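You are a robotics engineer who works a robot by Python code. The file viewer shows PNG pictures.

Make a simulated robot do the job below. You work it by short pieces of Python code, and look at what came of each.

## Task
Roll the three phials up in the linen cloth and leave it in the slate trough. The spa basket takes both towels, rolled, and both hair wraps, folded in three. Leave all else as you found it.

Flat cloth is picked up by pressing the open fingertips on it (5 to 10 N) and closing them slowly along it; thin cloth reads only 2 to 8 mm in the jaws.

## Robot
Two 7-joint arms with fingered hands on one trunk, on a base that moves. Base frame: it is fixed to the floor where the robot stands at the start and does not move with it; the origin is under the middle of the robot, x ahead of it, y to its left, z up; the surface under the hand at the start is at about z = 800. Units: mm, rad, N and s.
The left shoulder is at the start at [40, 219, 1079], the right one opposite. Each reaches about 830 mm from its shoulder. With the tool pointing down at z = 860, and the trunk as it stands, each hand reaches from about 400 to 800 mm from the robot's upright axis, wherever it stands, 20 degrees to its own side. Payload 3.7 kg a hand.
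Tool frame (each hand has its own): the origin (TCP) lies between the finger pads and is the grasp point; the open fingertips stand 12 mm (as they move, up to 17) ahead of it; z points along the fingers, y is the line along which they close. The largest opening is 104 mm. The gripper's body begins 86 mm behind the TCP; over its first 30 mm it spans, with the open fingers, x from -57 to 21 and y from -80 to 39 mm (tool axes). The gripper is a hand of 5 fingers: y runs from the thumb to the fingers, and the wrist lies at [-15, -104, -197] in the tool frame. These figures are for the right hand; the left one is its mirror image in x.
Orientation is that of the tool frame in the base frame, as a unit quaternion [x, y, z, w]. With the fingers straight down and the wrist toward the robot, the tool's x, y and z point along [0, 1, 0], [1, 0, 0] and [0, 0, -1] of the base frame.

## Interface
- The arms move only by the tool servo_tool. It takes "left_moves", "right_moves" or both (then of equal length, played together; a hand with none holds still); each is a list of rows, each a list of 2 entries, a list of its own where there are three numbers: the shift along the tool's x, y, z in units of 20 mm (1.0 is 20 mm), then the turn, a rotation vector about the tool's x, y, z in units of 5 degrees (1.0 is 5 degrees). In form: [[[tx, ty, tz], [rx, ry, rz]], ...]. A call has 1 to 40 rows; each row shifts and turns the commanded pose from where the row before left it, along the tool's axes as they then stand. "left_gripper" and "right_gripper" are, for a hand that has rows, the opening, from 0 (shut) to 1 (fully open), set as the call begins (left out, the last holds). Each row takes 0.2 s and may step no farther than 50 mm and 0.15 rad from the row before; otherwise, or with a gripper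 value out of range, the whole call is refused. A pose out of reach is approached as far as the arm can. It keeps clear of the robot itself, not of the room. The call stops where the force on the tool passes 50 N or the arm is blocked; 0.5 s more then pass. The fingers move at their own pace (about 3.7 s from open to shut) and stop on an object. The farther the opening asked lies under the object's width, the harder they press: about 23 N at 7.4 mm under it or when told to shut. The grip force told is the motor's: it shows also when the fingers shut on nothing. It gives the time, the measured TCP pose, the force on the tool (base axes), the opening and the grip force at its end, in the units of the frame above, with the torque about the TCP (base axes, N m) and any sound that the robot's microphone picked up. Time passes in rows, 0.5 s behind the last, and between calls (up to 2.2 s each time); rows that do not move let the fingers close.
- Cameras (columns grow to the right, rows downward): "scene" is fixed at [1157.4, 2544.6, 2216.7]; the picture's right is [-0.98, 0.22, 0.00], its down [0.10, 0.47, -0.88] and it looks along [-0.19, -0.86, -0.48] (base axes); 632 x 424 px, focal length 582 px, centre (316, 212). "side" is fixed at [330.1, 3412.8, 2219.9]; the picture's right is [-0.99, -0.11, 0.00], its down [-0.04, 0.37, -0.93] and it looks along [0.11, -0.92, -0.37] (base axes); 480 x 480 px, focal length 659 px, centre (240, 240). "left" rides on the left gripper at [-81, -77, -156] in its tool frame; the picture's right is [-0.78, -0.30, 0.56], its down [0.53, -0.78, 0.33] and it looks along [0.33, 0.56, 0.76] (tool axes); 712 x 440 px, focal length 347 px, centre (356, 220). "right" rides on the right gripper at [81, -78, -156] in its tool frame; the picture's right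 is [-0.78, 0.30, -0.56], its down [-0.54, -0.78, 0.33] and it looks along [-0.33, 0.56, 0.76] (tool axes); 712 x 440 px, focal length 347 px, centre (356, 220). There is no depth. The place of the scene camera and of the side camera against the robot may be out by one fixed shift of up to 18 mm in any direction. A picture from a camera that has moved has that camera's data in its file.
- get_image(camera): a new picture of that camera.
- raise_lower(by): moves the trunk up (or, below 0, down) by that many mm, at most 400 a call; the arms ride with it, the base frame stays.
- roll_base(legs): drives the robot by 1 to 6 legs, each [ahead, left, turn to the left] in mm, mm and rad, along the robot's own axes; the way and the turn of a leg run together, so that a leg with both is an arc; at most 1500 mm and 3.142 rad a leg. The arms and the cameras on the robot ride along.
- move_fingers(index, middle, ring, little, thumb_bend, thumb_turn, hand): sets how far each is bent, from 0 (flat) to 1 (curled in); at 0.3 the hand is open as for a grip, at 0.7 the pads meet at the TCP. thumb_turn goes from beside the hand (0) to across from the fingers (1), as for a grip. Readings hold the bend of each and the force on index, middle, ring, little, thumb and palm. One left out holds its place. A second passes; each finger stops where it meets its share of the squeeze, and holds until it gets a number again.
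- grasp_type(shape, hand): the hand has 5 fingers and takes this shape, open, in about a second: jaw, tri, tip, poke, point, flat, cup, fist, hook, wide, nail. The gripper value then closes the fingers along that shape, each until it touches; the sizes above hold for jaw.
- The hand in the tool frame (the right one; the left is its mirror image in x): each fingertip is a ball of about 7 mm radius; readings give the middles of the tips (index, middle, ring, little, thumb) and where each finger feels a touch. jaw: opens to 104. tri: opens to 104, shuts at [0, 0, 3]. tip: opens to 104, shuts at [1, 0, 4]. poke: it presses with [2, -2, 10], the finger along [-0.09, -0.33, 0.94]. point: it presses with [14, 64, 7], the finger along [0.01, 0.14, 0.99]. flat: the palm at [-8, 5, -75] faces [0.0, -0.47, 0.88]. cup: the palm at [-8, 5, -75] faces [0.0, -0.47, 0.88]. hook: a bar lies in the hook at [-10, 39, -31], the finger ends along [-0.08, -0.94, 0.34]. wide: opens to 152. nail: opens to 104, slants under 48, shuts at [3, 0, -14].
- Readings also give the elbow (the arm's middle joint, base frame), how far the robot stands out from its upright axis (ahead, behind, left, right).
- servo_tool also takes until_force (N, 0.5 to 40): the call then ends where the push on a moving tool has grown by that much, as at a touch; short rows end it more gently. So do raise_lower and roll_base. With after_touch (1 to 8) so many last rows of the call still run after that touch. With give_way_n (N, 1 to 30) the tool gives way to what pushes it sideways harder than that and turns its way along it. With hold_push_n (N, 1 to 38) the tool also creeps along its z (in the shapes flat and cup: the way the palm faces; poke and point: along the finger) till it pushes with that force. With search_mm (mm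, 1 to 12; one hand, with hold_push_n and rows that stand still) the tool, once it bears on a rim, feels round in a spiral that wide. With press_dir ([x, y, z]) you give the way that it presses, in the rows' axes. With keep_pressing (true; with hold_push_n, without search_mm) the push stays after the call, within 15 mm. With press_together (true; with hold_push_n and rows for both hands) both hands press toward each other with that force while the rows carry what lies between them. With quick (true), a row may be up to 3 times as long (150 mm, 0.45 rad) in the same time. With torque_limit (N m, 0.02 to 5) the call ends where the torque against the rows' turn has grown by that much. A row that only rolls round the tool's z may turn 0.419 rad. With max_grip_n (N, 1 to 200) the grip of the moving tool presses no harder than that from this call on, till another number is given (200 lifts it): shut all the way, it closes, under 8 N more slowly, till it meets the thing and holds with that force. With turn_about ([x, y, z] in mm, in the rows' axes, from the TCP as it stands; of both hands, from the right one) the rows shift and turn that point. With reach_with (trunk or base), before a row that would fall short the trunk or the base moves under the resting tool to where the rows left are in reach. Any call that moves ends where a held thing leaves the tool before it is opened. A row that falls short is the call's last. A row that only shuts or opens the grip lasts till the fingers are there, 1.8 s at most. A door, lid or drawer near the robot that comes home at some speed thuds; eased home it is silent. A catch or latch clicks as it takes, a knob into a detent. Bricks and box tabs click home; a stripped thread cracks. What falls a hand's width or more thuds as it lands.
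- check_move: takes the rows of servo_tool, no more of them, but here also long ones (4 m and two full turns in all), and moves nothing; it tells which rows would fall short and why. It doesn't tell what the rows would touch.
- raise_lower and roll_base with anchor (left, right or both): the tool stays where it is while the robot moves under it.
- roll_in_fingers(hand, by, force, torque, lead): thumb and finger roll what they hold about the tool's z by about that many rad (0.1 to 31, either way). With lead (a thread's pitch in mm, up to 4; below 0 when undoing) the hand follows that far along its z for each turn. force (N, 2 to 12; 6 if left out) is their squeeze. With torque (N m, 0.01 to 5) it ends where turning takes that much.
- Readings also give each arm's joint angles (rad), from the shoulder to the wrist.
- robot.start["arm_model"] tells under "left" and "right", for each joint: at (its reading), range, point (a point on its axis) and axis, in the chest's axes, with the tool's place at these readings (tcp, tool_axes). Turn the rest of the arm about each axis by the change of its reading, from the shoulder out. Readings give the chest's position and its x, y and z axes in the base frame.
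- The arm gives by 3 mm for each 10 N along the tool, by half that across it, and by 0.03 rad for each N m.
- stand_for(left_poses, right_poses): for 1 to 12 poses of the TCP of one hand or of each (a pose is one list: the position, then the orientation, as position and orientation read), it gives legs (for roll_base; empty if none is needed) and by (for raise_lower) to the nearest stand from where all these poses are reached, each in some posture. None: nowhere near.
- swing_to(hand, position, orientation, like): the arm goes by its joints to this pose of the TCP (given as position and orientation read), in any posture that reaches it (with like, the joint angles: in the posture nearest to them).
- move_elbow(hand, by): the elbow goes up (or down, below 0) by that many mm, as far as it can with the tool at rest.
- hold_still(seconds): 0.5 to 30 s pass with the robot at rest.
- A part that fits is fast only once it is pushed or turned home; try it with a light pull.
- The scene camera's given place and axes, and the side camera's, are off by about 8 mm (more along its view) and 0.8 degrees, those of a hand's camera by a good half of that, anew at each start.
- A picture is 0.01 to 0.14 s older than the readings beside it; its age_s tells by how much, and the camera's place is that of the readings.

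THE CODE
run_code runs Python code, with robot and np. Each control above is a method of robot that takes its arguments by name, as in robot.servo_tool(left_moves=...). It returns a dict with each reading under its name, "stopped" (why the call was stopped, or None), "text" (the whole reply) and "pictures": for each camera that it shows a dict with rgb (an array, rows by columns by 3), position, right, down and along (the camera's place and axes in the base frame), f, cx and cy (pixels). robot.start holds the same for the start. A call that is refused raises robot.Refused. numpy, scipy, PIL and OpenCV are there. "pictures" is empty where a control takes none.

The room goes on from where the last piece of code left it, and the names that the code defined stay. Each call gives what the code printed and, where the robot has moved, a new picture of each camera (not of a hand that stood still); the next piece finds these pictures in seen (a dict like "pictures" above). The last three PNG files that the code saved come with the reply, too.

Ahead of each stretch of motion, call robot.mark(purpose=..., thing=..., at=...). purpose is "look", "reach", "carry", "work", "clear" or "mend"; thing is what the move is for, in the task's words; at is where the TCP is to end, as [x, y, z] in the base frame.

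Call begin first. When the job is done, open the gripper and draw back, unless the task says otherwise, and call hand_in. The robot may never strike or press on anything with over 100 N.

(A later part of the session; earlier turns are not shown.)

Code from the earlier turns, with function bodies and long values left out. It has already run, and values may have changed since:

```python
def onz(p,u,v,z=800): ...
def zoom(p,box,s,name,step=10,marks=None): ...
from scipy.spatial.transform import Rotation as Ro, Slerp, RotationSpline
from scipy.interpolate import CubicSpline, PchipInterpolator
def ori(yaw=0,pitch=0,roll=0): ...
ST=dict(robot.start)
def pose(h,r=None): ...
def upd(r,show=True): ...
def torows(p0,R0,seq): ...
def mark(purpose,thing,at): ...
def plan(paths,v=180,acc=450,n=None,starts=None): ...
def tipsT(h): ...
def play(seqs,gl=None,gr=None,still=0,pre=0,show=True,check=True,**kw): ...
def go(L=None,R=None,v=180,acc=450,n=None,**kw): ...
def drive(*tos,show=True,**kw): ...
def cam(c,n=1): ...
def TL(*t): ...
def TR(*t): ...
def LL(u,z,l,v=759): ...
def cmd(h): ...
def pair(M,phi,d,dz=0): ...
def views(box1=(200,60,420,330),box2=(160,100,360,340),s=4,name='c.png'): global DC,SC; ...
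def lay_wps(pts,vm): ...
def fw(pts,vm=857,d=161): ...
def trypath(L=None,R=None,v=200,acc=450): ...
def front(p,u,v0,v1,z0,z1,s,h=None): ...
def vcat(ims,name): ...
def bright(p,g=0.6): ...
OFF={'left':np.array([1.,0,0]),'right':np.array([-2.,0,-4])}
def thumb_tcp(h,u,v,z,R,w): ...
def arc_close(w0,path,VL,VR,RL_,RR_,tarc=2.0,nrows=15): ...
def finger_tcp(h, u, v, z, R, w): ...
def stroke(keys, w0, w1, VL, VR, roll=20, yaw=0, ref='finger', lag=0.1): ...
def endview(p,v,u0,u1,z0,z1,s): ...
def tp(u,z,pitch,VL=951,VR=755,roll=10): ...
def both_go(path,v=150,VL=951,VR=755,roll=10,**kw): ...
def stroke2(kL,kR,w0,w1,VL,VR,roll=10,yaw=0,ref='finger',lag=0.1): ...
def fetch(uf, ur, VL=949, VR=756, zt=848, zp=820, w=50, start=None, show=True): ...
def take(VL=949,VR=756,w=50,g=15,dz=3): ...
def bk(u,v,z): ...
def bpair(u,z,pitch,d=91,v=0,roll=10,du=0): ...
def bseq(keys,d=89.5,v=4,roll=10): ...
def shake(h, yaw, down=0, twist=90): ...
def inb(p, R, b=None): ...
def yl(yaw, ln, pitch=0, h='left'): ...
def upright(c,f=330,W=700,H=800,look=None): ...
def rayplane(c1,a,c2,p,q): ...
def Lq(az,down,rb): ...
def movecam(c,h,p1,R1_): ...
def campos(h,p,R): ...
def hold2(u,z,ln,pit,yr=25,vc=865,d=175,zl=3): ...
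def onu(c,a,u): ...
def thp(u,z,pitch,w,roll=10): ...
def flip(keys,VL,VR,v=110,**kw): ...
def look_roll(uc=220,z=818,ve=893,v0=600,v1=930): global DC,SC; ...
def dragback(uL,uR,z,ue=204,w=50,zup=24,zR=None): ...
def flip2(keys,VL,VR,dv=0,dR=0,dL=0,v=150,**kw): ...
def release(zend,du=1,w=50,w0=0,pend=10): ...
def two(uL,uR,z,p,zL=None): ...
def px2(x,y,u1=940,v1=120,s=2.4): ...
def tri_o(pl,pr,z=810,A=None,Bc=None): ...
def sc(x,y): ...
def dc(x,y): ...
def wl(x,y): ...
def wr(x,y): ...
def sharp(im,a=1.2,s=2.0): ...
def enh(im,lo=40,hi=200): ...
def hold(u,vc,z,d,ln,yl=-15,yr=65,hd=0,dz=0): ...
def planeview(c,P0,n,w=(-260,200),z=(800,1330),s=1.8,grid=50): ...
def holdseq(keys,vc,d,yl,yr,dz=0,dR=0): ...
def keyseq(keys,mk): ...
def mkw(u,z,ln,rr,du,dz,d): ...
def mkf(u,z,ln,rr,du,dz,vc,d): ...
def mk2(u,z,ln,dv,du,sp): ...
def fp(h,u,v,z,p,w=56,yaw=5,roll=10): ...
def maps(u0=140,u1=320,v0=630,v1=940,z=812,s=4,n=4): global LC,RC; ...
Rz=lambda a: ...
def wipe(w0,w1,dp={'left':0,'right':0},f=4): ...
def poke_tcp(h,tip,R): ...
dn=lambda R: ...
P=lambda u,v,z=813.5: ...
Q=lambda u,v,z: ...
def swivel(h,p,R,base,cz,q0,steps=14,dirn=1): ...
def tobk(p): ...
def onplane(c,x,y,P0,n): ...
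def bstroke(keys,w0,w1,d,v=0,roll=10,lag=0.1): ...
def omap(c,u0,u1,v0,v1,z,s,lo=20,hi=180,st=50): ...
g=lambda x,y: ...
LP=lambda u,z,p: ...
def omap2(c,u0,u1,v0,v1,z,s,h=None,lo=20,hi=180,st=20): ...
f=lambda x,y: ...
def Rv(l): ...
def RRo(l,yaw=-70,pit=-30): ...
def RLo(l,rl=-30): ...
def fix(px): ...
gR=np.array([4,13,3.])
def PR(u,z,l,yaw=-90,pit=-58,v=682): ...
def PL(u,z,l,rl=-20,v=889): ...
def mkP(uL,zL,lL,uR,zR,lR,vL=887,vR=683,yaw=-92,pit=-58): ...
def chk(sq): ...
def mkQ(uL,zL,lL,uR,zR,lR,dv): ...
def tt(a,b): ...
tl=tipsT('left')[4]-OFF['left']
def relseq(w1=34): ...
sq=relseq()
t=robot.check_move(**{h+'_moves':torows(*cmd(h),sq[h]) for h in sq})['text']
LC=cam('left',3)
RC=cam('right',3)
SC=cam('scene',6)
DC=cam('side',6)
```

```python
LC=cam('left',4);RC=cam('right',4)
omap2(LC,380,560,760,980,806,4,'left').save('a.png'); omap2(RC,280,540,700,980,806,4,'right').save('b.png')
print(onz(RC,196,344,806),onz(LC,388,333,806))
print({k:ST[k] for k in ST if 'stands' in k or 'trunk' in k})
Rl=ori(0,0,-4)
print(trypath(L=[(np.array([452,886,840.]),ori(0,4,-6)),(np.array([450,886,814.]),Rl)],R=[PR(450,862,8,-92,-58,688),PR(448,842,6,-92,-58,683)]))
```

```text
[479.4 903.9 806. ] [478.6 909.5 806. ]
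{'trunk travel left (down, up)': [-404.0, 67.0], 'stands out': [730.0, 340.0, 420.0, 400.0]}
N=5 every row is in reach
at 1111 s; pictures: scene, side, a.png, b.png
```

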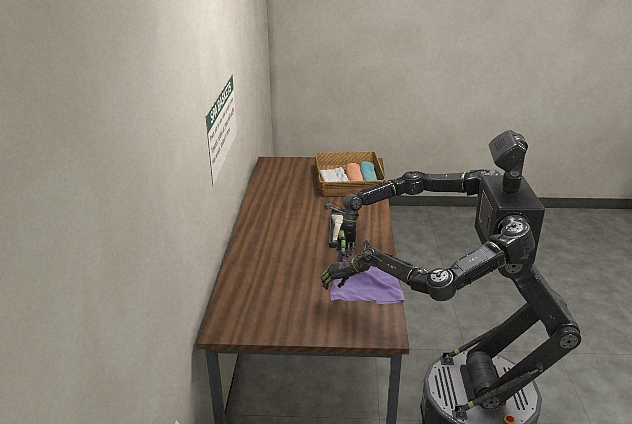

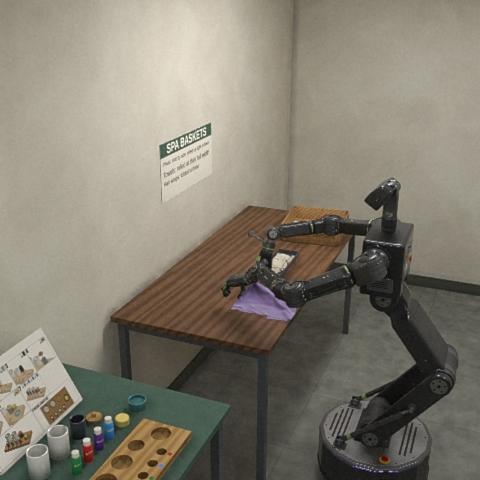

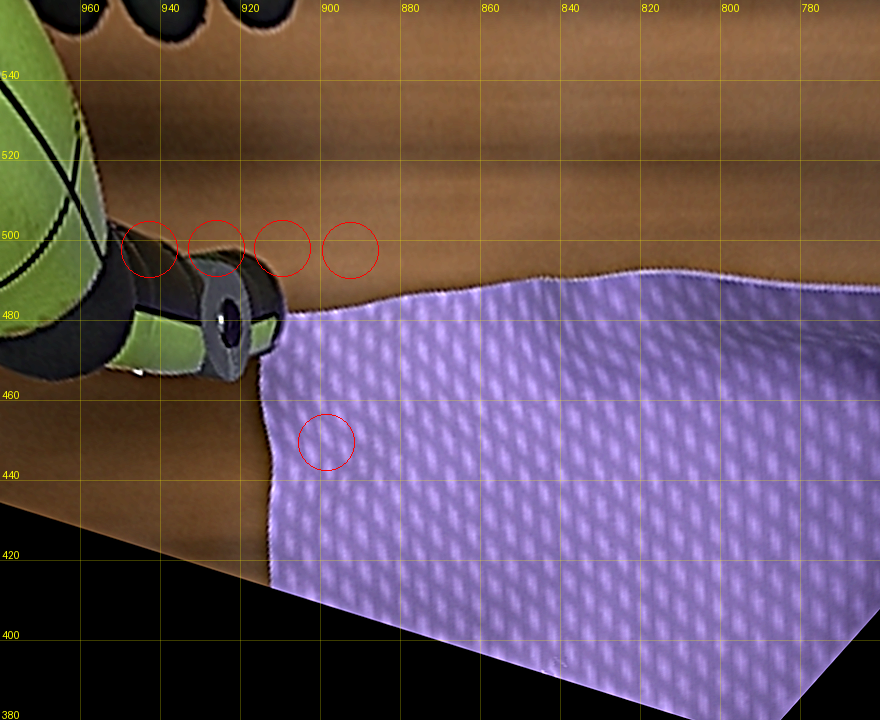

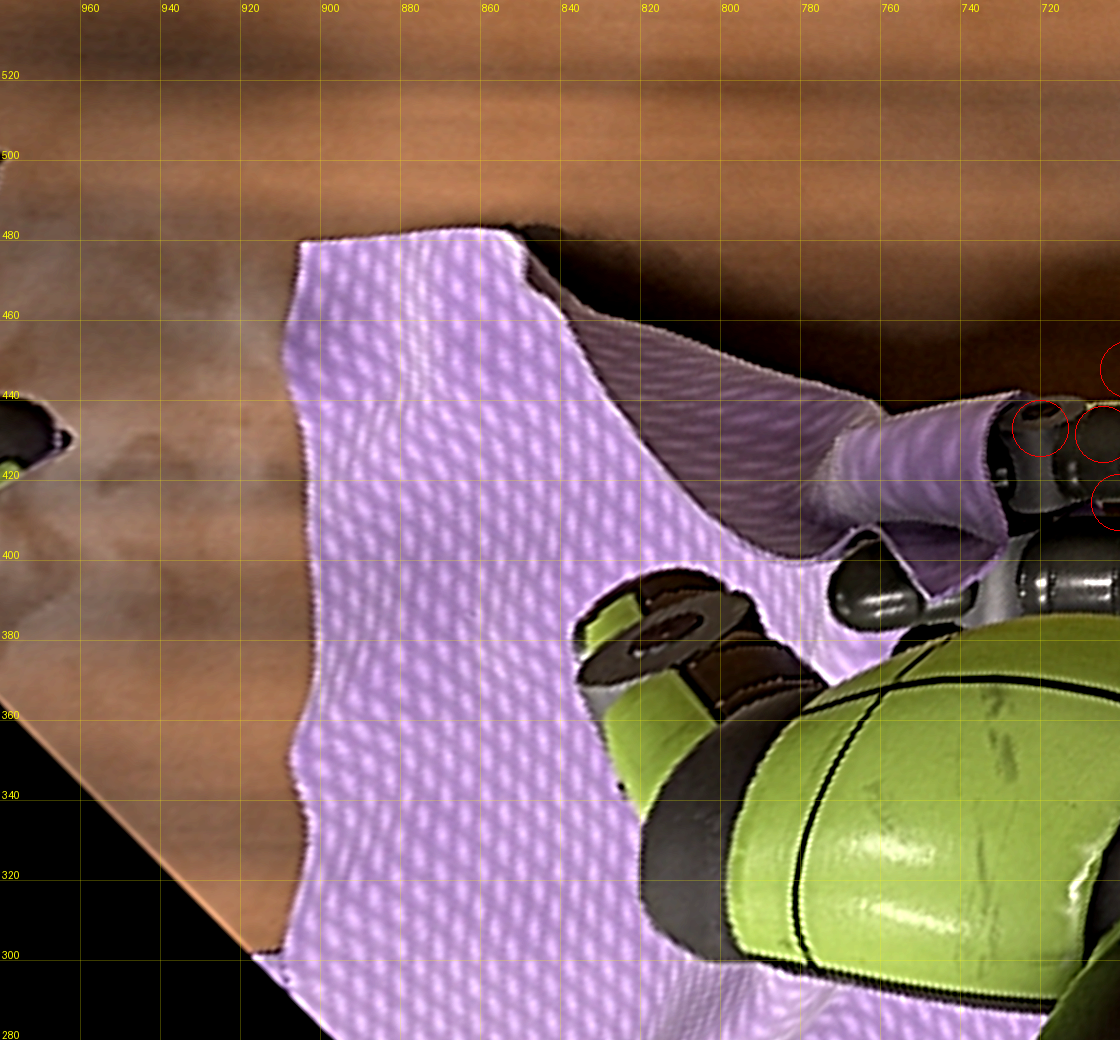

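```python
Rl=ori(0,1,-3)
mark('mend','hair wrap (purple): draw the top layer out flat',(579,882,813))
go(L=[(np.array([450,886,842.]),ori(0,5,-6)),(np.array([444,882,817.]),Rl)],R=[PR(450,862,8,-92,-58,688),PR(448,842,6,-92,-58,684)],v=130)
play({'left':[]},still=4,hold_push_n=4,keep_pressing=True)
print(tipsT('left'))
```

```text
t=1112.2 stopped: None | base u,v,deg -210 792 0.3 chest z 1167
  L [444.3 881.4 816.4] ypr [-0.7  2.1 -3. ] F [ 0.4 -0.9  0.6] w 33.7 gf 0.0 ff [0.0, 0.0, 0.0, 0.0, 0.0, 0.0] elb [ 113. 1101. 1052.]
  R [442.8 688.  853.3] ypr [-82.3 -57.5  10.4] F [0.5 0.2 0.1] w 22.4 gf 0.1 ff [0.1, 0.0, 0.0, 0.1, 0.0, 0.0] elb [ 130.  482. 1096.]
   > left joints allow a turn about the tool's z of: [1.222, -1.047]
   > right joints allow a turn about the tool's z of: [0.175, -1.222]
t=1113.2 stopped: None | base u,v,deg -210 792 0.3 chest z 1167
  L [444.9 881.2 816.2] ypr [-0.6  2.2 -3.2] F [-0.3 -0.9  4.9] w 34.0 gf 0.1 ff [0.0, 0.1, 0.1, 0.0, 0.0, 0.1] elb [ 112. 1100. 1051.]
  R [442.4 688.  853.4] ypr [-82.2 -57.5  10.4] F [0.8 0.1 0. ] w 22.4 gf 0.1 ff [0.0, 0.0, 0.1, 0.0, 0.0, 0.1] elb [ 130.  484. 1096.]
   > left joints allow a turn about the tool's z of: [1.222, -1.047]
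[[469.4 874.7 814. ]
 [469.3 892.1 813.3]
 [469.4 908.5 815.1]
 [471.  923.8 826.8]
 [419.9 881.3 812.1]]
at 1113 s; pictures: scene, right, left, side
```

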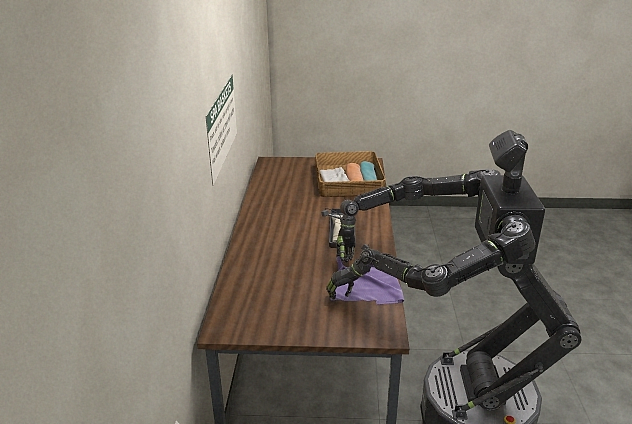

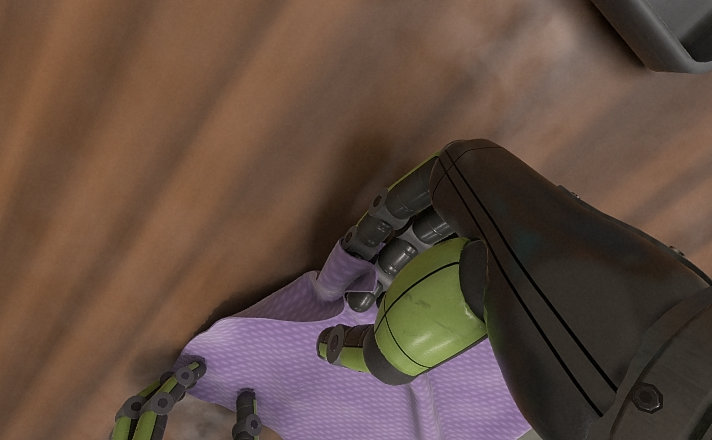

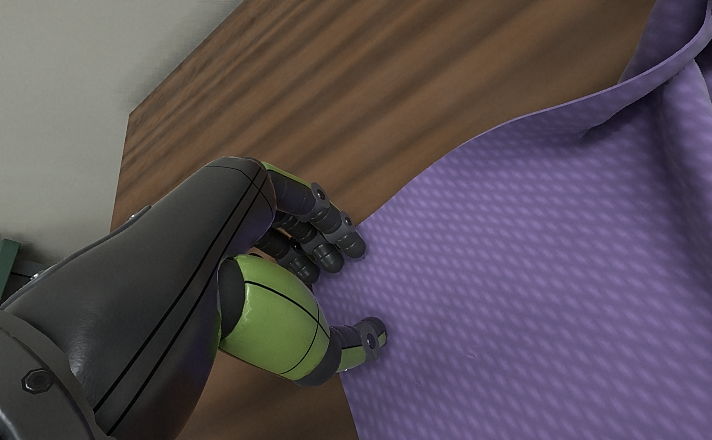

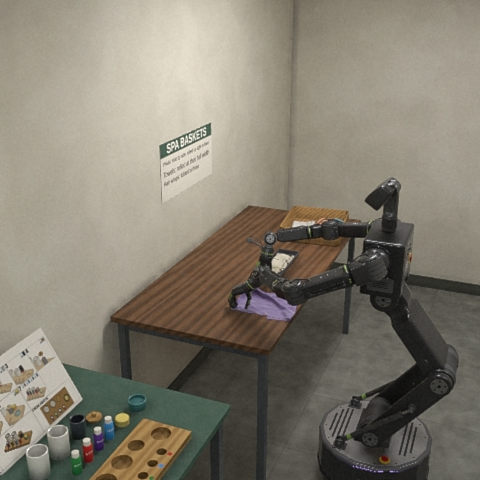

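```python
drive((-75,793,0.3))
views((280,200,430,330),(210,230,330,340),7)
LC=cam('left',3);RC=cam('right',3)
omap(SC,180,680,600,980,807,2).save('a.png'); omap(DC,180,680,600,980,807,2).save('b.png')
```

```text
t=1115.2 stopped: None | base u,v,deg -74 794 0.7 chest z 1167
  L [580.5 883.4 816.4] ypr [-0.6  2.  -3.2] F [ 0.  -1.6  4.5] w 33.0 gf 0.1 ff [0.1, 0.1, 0.0, 0.0, 0.0, 0.0] elb [ 248. 1103. 1051.]
  R [578.3 691.5 853.3] ypr [-82.2 -57.5  10.4] F [0.3 0.3 0.1] w 22.4 gf 0.1 ff [0.1, 0.0, 0.0, 0.0, 0.0, 0.1] elb [ 267.  486. 1096.]
at 1115 s; pictures: scene, right, left, side, a.png, b.png
```

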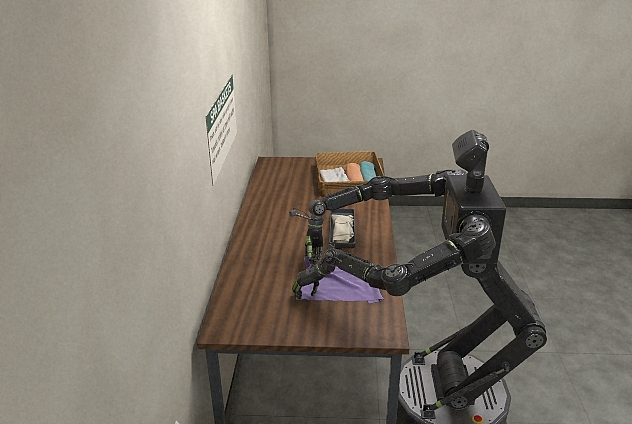

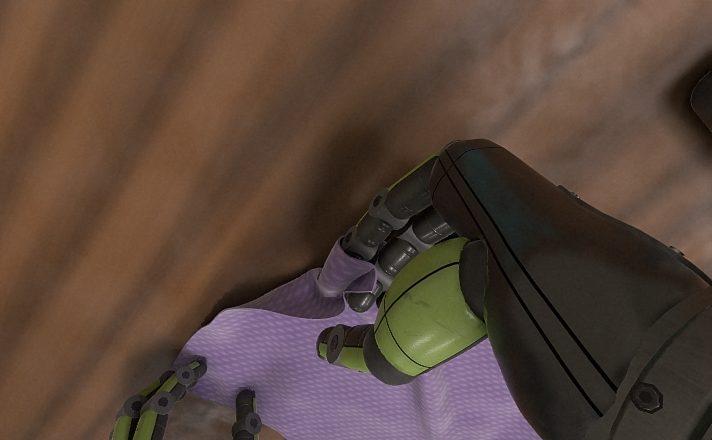

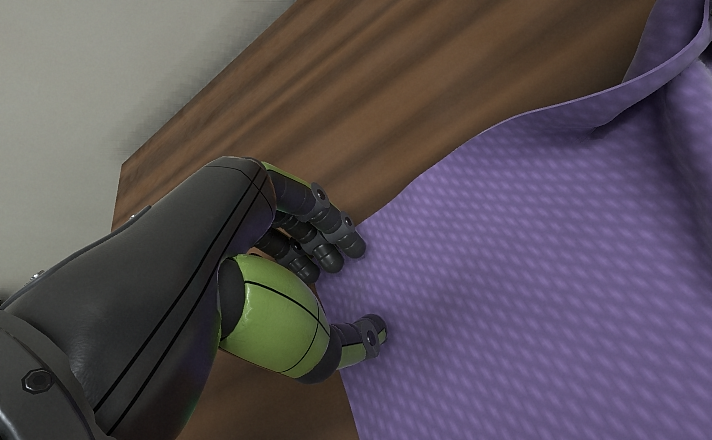

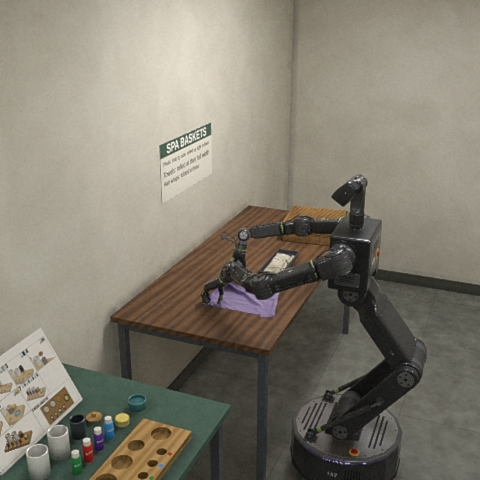

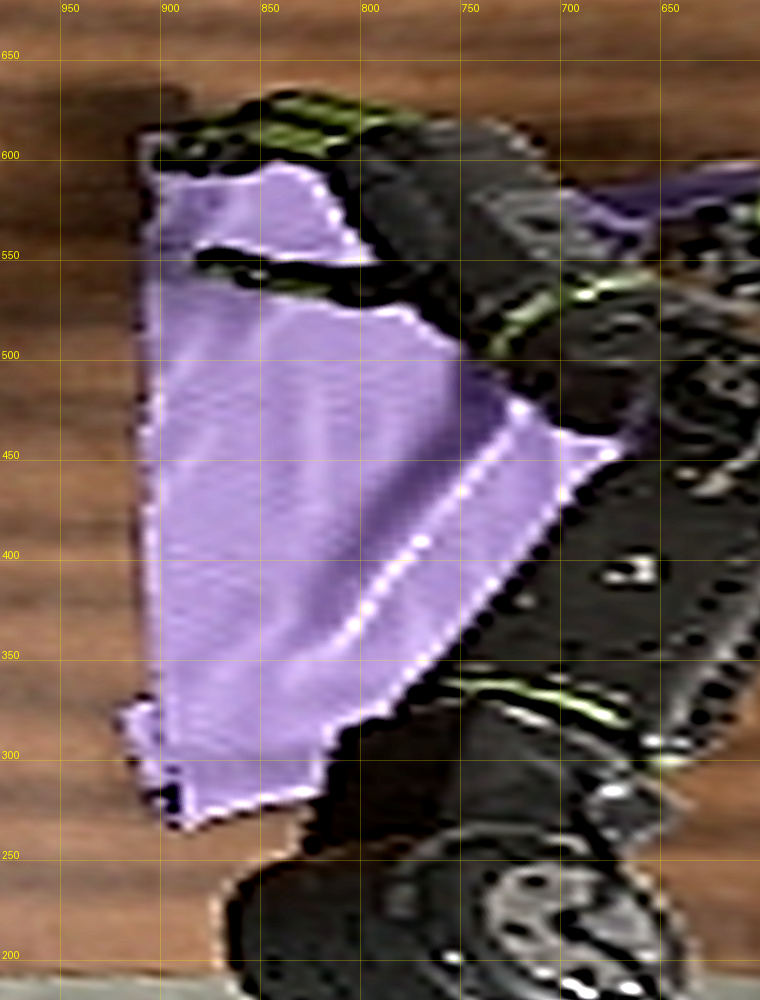

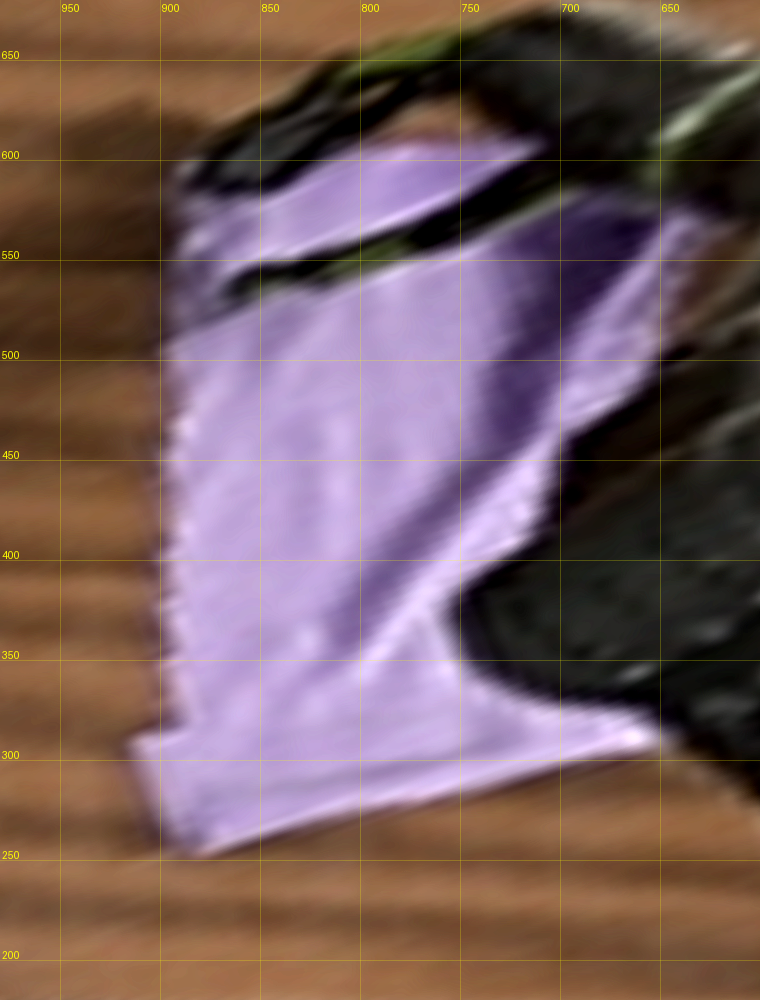

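```python
KR=np.array([(0,583.5,687.5,842,6),(0.5,600,684,838,12),(1.0,625,678,834,22),(1.6,658,674,836,32),(2.2,655,672,885,34)],float)
def rseq(KR):
    fr=PchipInterpolator(KR[:,0],KR[:,1:]); N=int(round(KR[-1,0]/0.2)); o=[]
    for k in range(1,N+1):
        u,v,z,l=fr(min(0.2*k,KR[-1,0])); o.append(PR(u,z,l,-92,-58,v))
    return {'right':o}
sq=rseq(KR); chk(sq)
p,R=cmd('right'); print(p+R@gR)
tt=(tipsT('right')-pose('right')[0])@pose('right')[1]; print(tt)
for q,R in sq['right']: print(q.round(),[(q+R@t)[2].round() for t in [np.array([5,21,3])]+list(tt[1:4])+[np.array([-42,35,-45])]])
```

```text
every row is in reach
[583.5 687.1 841.2]
[[  5.3   2.4   0.4]
 [ -9.8  -8.4   0.5]
 [-27.9  -0.8   0.4]
 [-43.1   1.7 -11.9]
 [ -5.  -34.2   3.1]]
[584. 691. 852.] [np.float64(834.0), np.float64(858.0), np.float64(849.0), np.float64(851.0), np.float64(840.0)]
[590. 689. 850.] [np.float64(832.0), np.float64(855.0), np.float64(846.0), np.float64(847.0), np.float64(837.0)]
[598. 687. 848.] [np.float64(831.0), np.float64(853.0), np.float64(842.0), np.float64(843.0), np.float64(832.0)]
[607. 685. 846.] [np.float64(829.0), np.float64(849.0), np.float64(838.0), np.float64(837.0), np.float64(827.0)]
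[617. 682. 844.] [np.float64(828.0), np.float64(847.0), np.float64(834.0), np.float64(832.0), np.float64(822.0)]
[629. 681. 844.] [np.float64(829.0), np.float64(846.0), np.float64(832.0), np.float64(829.0), np.float64(819.0)]
[642. 680. 844.] [np.float64(829.0), np.float64(845.0), np.float64(831.0), np.float64(827.0), np.float64(817.0)]
[648. 678. 845.] [np.float64(831.0), np.float64(845.0), np.float64(830.0), np.float64(826.0), np.float64(816.0)]
[648. 678. 852.] [np.float64(839.0), np.float64(853.0), np.float64(838.0), np.float64(833.0), np.float64(824.0)]
[647. 677. 870.] [np.float64(857.0), np.float64(871.0), np.float64(855.0), np.float64(850.0), np.float64(841.0)]
[645. 676. 893.] [np.float64(880.0), np.float64(894.0), np.float64(878.0), np.float64(873.0), np.float64(864.0)]
at 1115 s; pictures: scene, side
```

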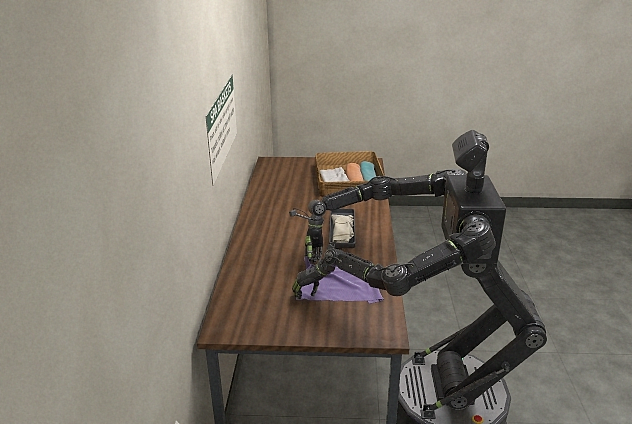

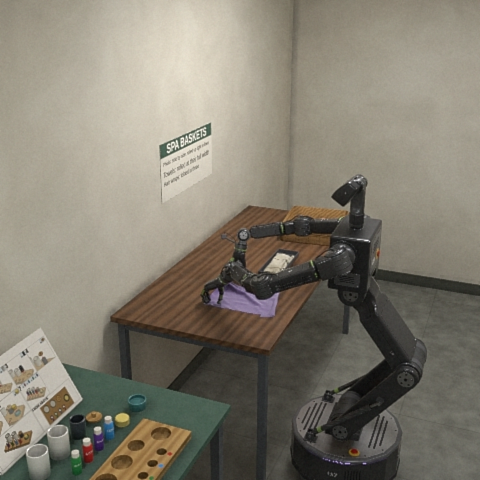

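```python
mark('mend','hair wrap (purple): free the caught corner',(578,691,853))
r=upd(robot.move_fingers(index=0.57,middle=0.8,hand='right'),True)
print(ST['right_bend'],tipsT('right'))
RC=cam('right',4); zoom(RC,(170,170,520,440),4,'c.png',step=0)
```

```text
t=1116.5 stopped: None | base u,v,deg -74 794 0.7 chest z 1167
  L [581.1 883.6 816.5] ypr [-0.6  2.  -3. ] F [ 0.9 -1.2  0.4] w 35.0 gf 0.0 ff [0.0, 0.1, 0.0, 0.1, 0.0, 0.0] elb [ 248. 1103. 1051.]
  R [578.8 691.2 853.3] ypr [-82.2 -57.5  10.4] F [0.5 0.2 0.2] w 45.2 gf 0.0 ff [0.0, 0.0, 0.0, 0.1, 0.0, 0.1] elb [ 267.  485. 1096.]
[0.56, 0.75, 0.72, 0.72, 0.58, 1.0] [[587.3 681.9 831.1]
 [568.1 691.2 858.7]
 [551.  692.5 851. ]
 [535.3 681.  854. ]
 [571.5 712.2 880. ]]
at 1117 s; pictures: scene, right, side, c.png
```

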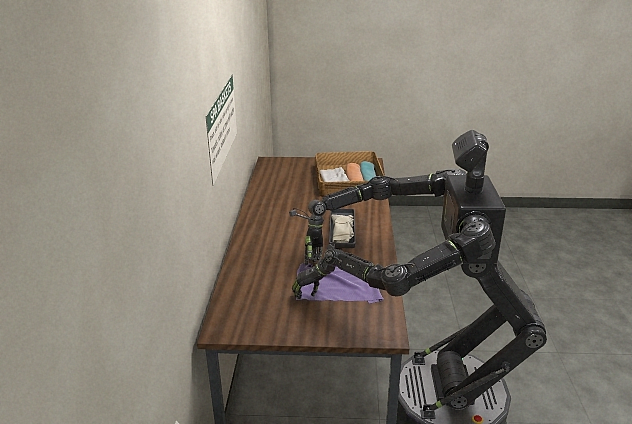

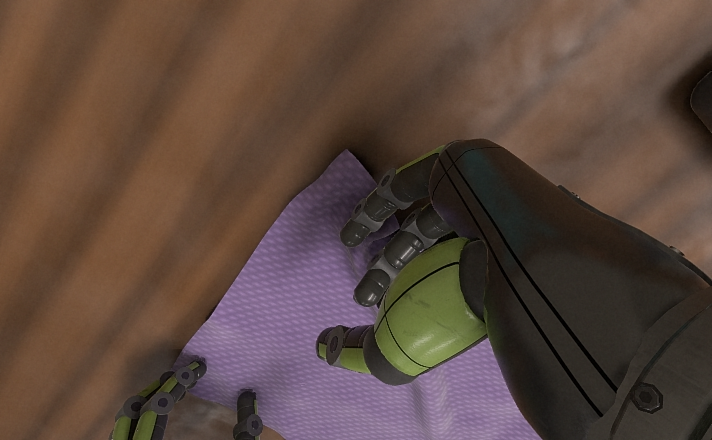

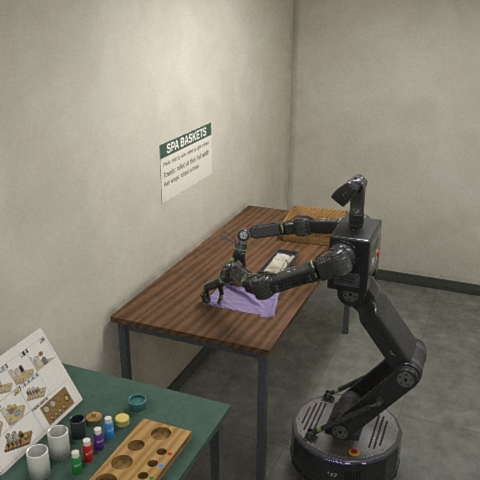

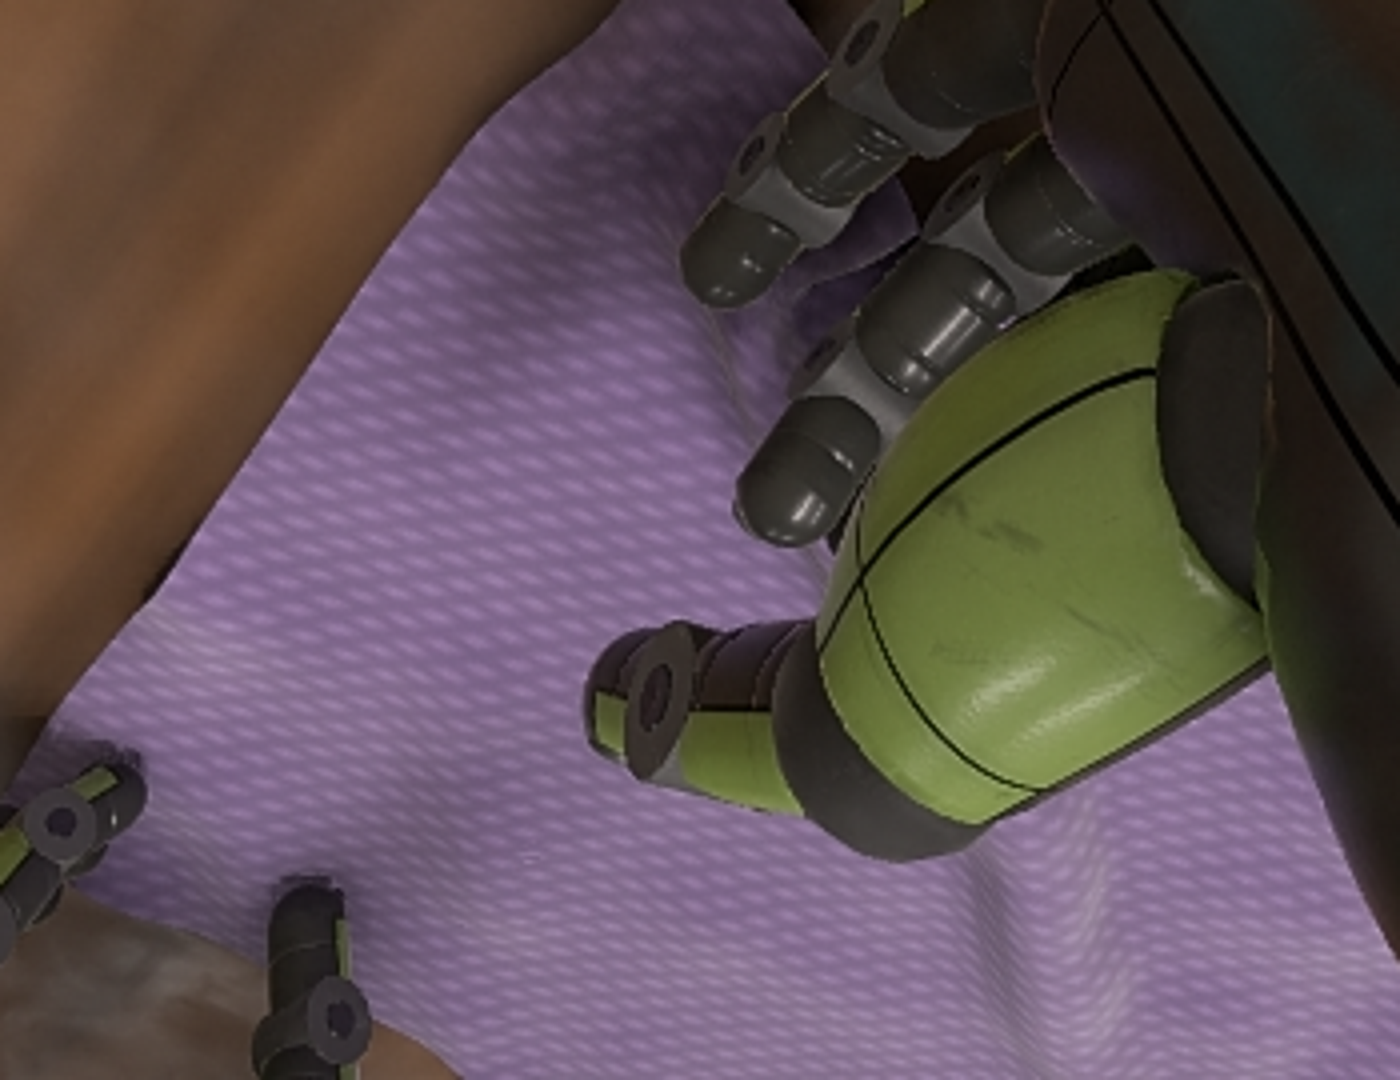

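```python
LC=cam('left',4)
omap2(RC,460,700,620,940,806,3,'right').save('a.png'); omap2(LC,460,700,620,940,806,3,'left').save('b.png')
pl,Rl=cmd('left'); pr,Rr=cmd('right')
Lp=[(pl+[-3,0,35],ori(0,2,-3)),(np.array([540,886,900.]),ori(0,5,-8)),(np.array([490,890,890.]),ori(0,6,-12))]
from scipy.spatial.transform import Slerp
def sl(Ra,Rb,s): return Slerp([0,1],Ro.from_matrix([Ra,Rb]))(s).as_matrix()
Re=ori(0,6,12)
Rp=[(pr+[-2,-3,40],sl(Rr,Re,0.04)),(np.array([545,684,925.]),sl(Rr,Re,0.5)),(np.array([495,688,890.]),Re)]
print(trypath(Lp,Rp))
```

```text
N=16 every row is in reach
at 1117 s; pictures: scene, side, a.png, b.png
```

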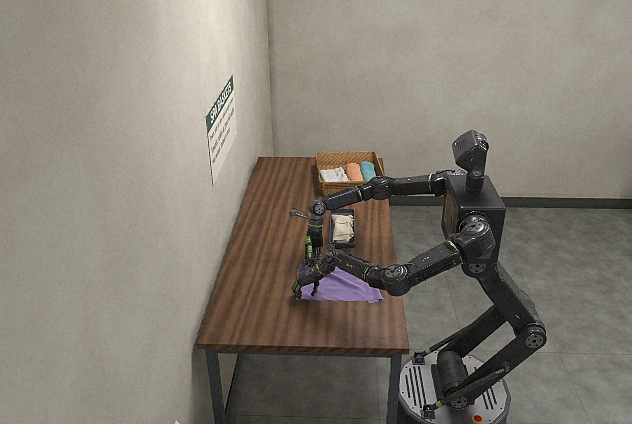

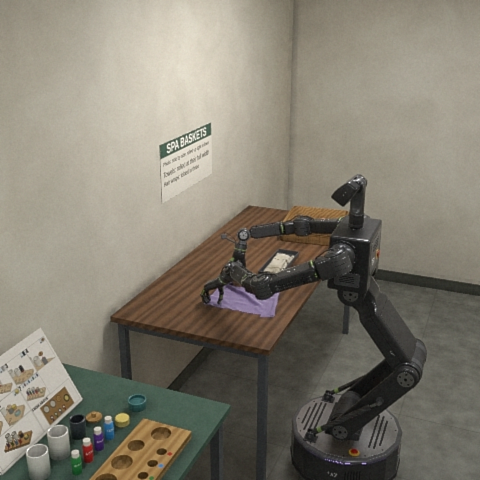

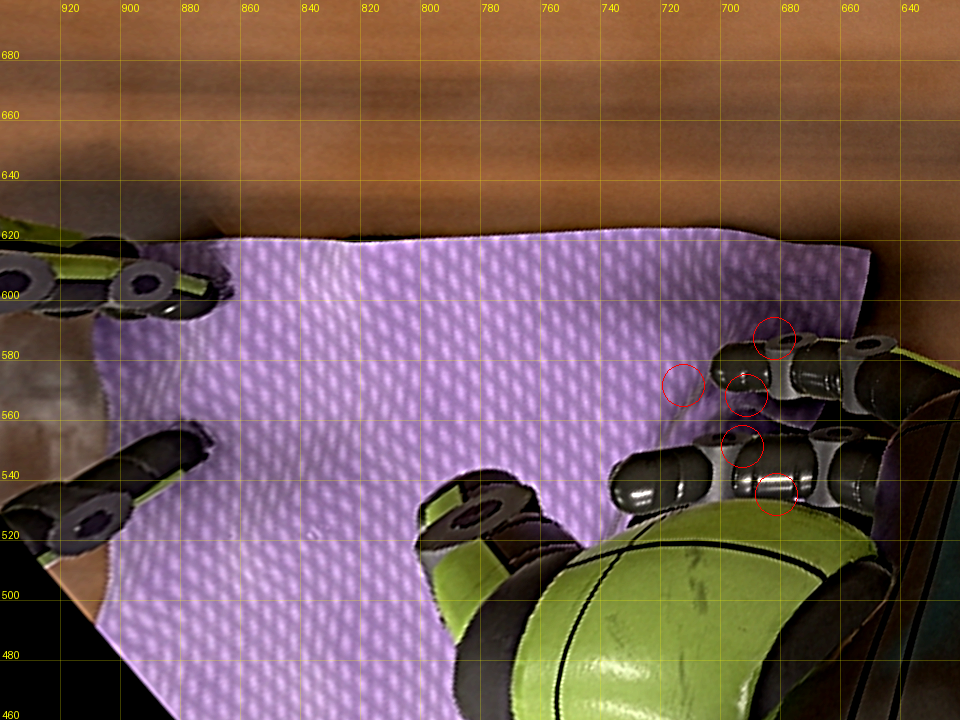

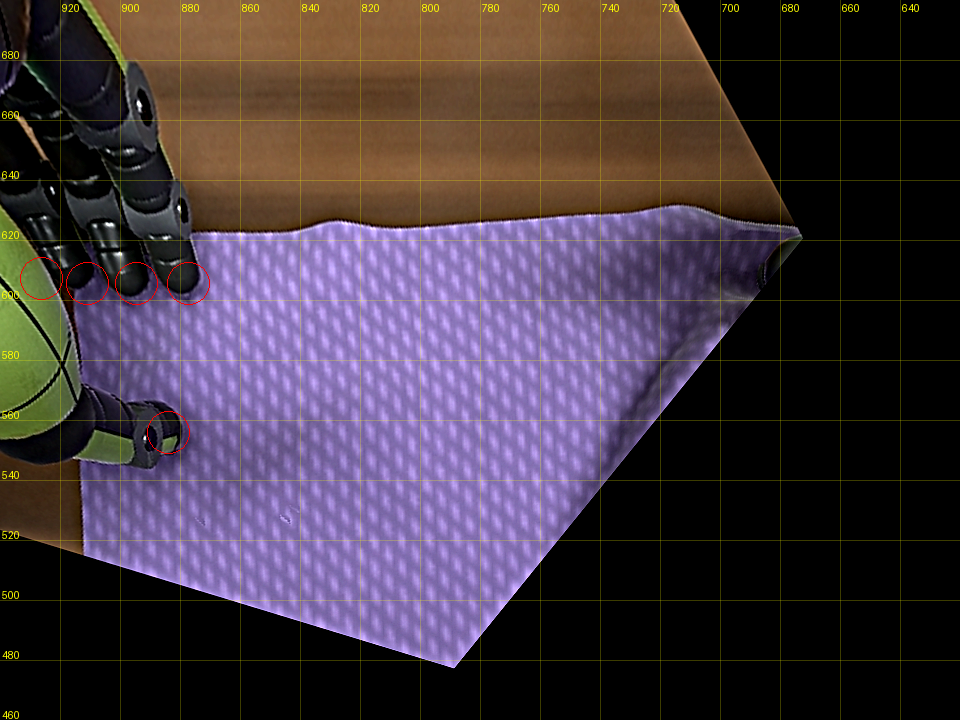

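```python
Lp=[(pl+[-3,0,35],ori(0,2,-4)),(np.array([540,890,895.]),ori(0,4,-10)),(np.array([492,891,880.]),ori(0,4,-11))]
Re=ori(0,4,11)
Rp=[(pr+[-2,-3,40],sl(Rr,Re,0.04)),(np.array([545,682,920.]),sl(Rr,Re,0.5)),(np.array([495,686,880.]),Re)]
sq=plan({'left':Lp,'right':Rp},200,450,None,starts={h:cmd(h) for h in('left','right')})
print([round(float(np.linalg.norm(campos('left',*a)-campos('right',*b)))) for a,b in zip(sq['left'],sq['right'])])
assert min(np.linalg.norm(campos('left',*a)-campos('right',*b)) for a,b in zip(sq['left'],sq['right']))>80
mark('reach','hair wrap (purple): one-third line',(492,788,880))
play(sq,gl=52/104,gr=52/104)
LC=cam('left',4);RC=cam('right',4)
omap2(RC,340,660,620,940,806,3,'right').save('b.png'); omap2(LC,340,660,620,940,806,3,'left').save('a.png')
views((280,200,430,330),(210,230,330,340),7)
```

```text
[257, 259, 254, 246, 236, 224, 212, 197, 181, 165, 149, 133, 120, 110, 106, 106]
t=1120.9 stopped: None | base u,v,deg -74 794 0.7 chest z 1166
  L [490.8 893.2 878. ] ypr [ -1.3   5.1 -11.1] F [ 0.6 -0.9 -0.7] w 51.8 gf 0.0 ff [0.0, 0.0, 0.0, 0.1, 0.1, 0.0] elb [ 204. 1193. 1057.]
  R [495.8 685.9 880.3] ypr [ 0.7  3.3 10.8] F [0.5 0.  0.1] w 50.8 gf 0.1 ff [0.0, 0.1, 0.0, 0.1, 0.0, 0.1] elb [ 229.  392. 1143.]
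   > left joints allow a turn about the tool's z of: [2.443, -2.618]
   > right joints allow a turn about the tool's z of: [2.443, -0.524]
at 1121 s; pictures: scene, right, left, side, b.png, a.png
```

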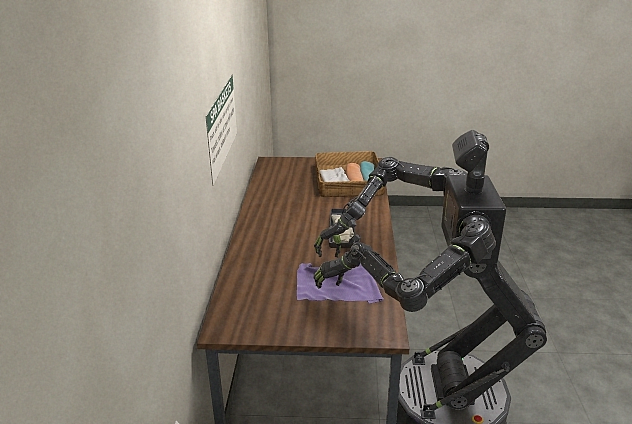

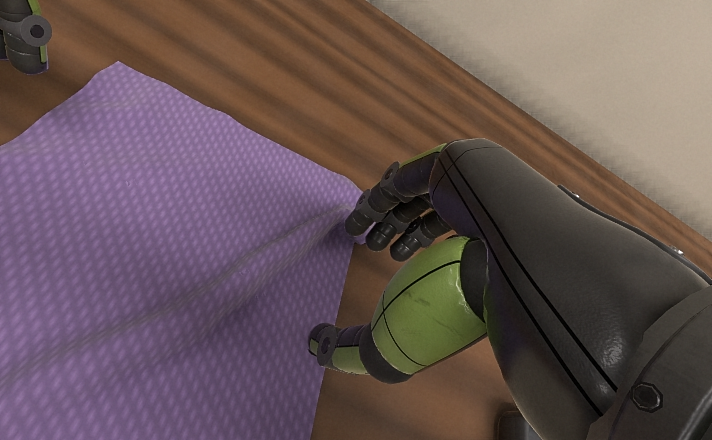

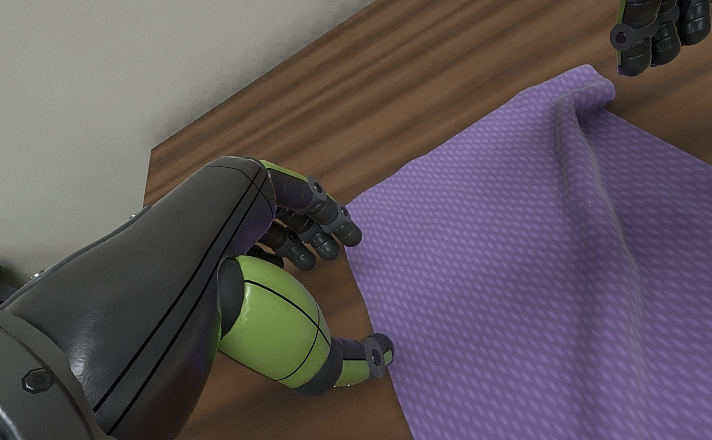

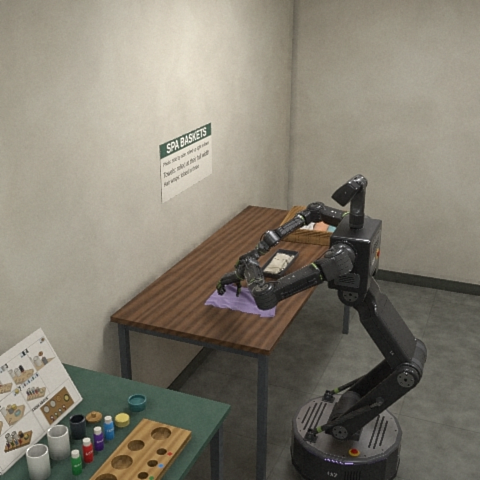

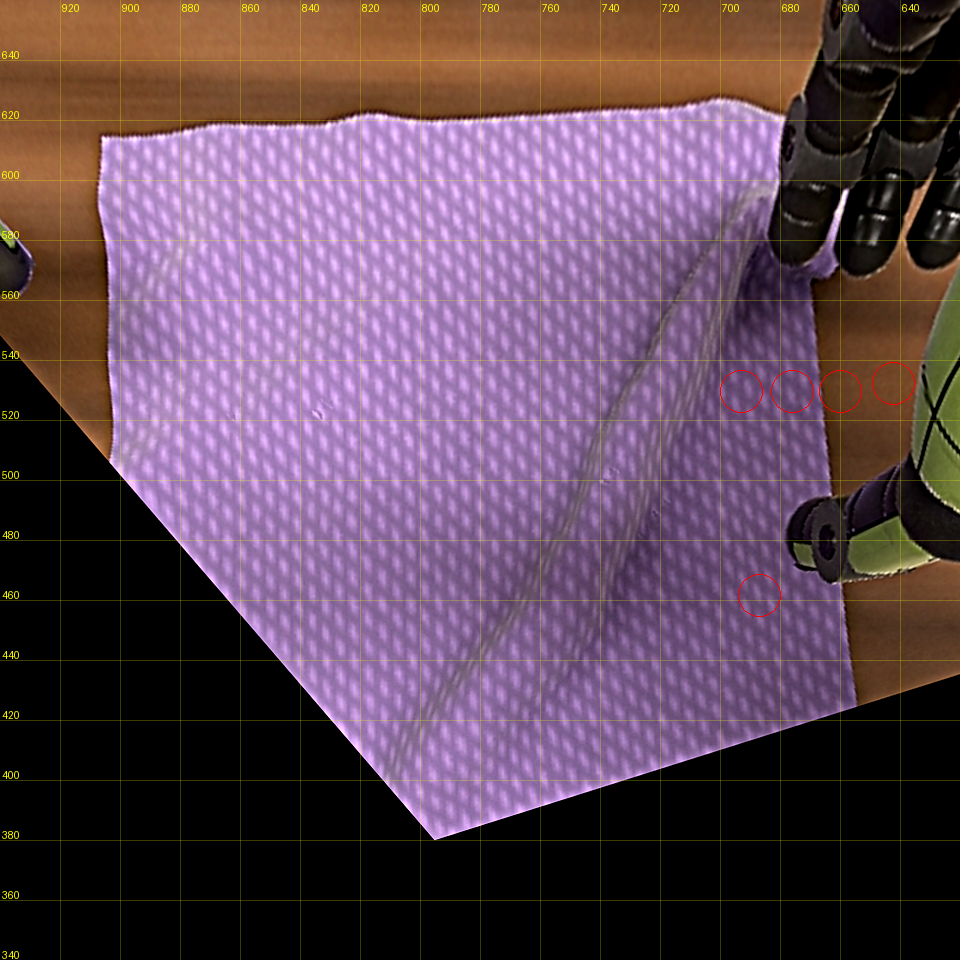

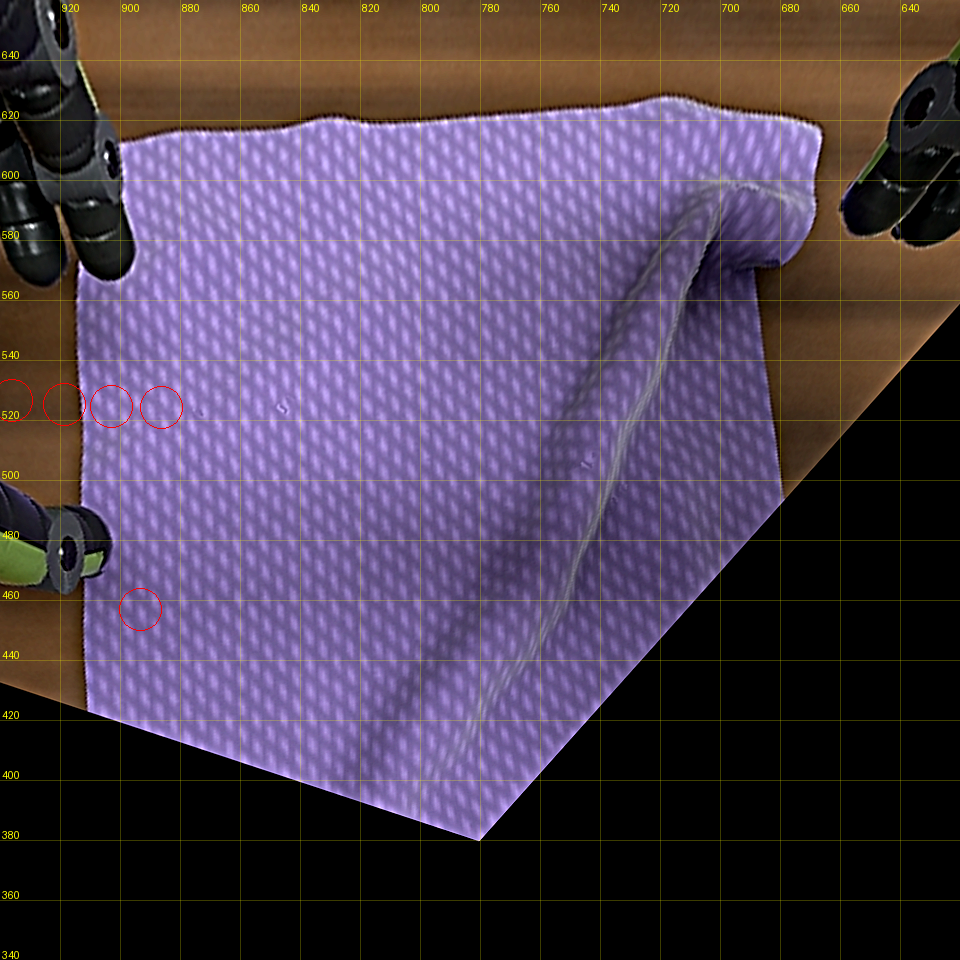

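```python
RL_=ori(1.5,1.2,-9); RR_=ori(3,3,9)
for h,R in(('left',ori(0,2.2,-9)),('right',ori(3,2.3,9))):
    tt=(tipsT(h)-pose(h)[0])@pose(h)[1]; print(h,(tt@R.T)[:,2].round(1))
pL=np.array([485,890,819.]); pR=np.array([510,689,816.])
mark('reach','hair wrap (purple): pinch the one-third line',(490,790,815))
go(L=[(pL+[1,0,18],RL_),(pL,RL_)],R=[(pR+[-1,0,18],RR_),(pR,RR_)],v=90)
play({'left':[],'right':[]},still=5,hold_push_n=9)
print(tipsT('left'),tipsT('right'))
LC=cam('left',3);RC=cam('right',3)
omap2(RC,420,640,620,820,806,4,'right').save('b.png'); omap2(LC,420,640,760,960,806,4,'left').save('a.png')
```

```text
left [-1.4 -4.9 -3.5  6.9 -4.4]
right [-2.  -4.4 -3.5  6.5 -4. ]
t=1122.4 stopped: None | base u,v,deg -74 794 0.7 chest z 1167
  L [485.8 890.3 818.4] ypr [ 0.3  2.1 -8.9] F [ 0.6 -1.  -0.5] w 51.8 gf 0.1 ff [0.0, 0.1, 0.0, 0.1, 0.1, 0.0] elb [ 204. 1176. 1032.]
  R [509.4 688.5 816.4] ypr [3.7 2.6 8.8] F [0.5 0.  0. ] w 50.8 gf 0.1 ff [0.0, 0.0, 0.0, 0.0, 0.1, 0.0] elb [ 239.  413. 1113.]
   > left joints allow a turn about the tool's z of: [0.698, -2.269]
   > right joints allow a turn about the tool's z of: [2.094, -0.524]
t=1124.0 stopped: None | base u,v,deg -74 794 0.7 chest z 1167
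  L [486.6 888.3 814.8] ypr [ 0.2  1.9 -9.1] F [-0.4  1.2 10.2] w 52.5 gf 0.0 ff [0.0, 0.1, 0.0, 0.0, 0.9, 0.0] elb [ 205. 1172. 1030.]
  R [509.7 690.1 814.8] ypr [3.7 2.4 9. ] F [-0.6 -1.9  9.9] w 53.1 gf 0.1 ff [0.1, 0.0, 0.0, 0.0, 0.0, 0.1] elb [ 240.  417. 1112.]
   > left joints allow a turn about the tool's z of: [0.698, -2.094]
   > right joints allow a turn about the tool's z of: [2.094, -0.524]
[[520.1 882.1 813.2]
 [519.9 899.2 809.7]
 [520.2 914.7 811.1]
 [521.5 932.1 821.4]
 [451.9 888.6 811.1]] [[542.9 698.6 812.8]
 [543.9 682.8 811.1]
 [544.5 665.6 811.3]
 [548.2 648.5 821.3]
 [475.1 687.  810.3]]
at 1124 s; pictures: scene, right, left, side, b.png, a.png
```

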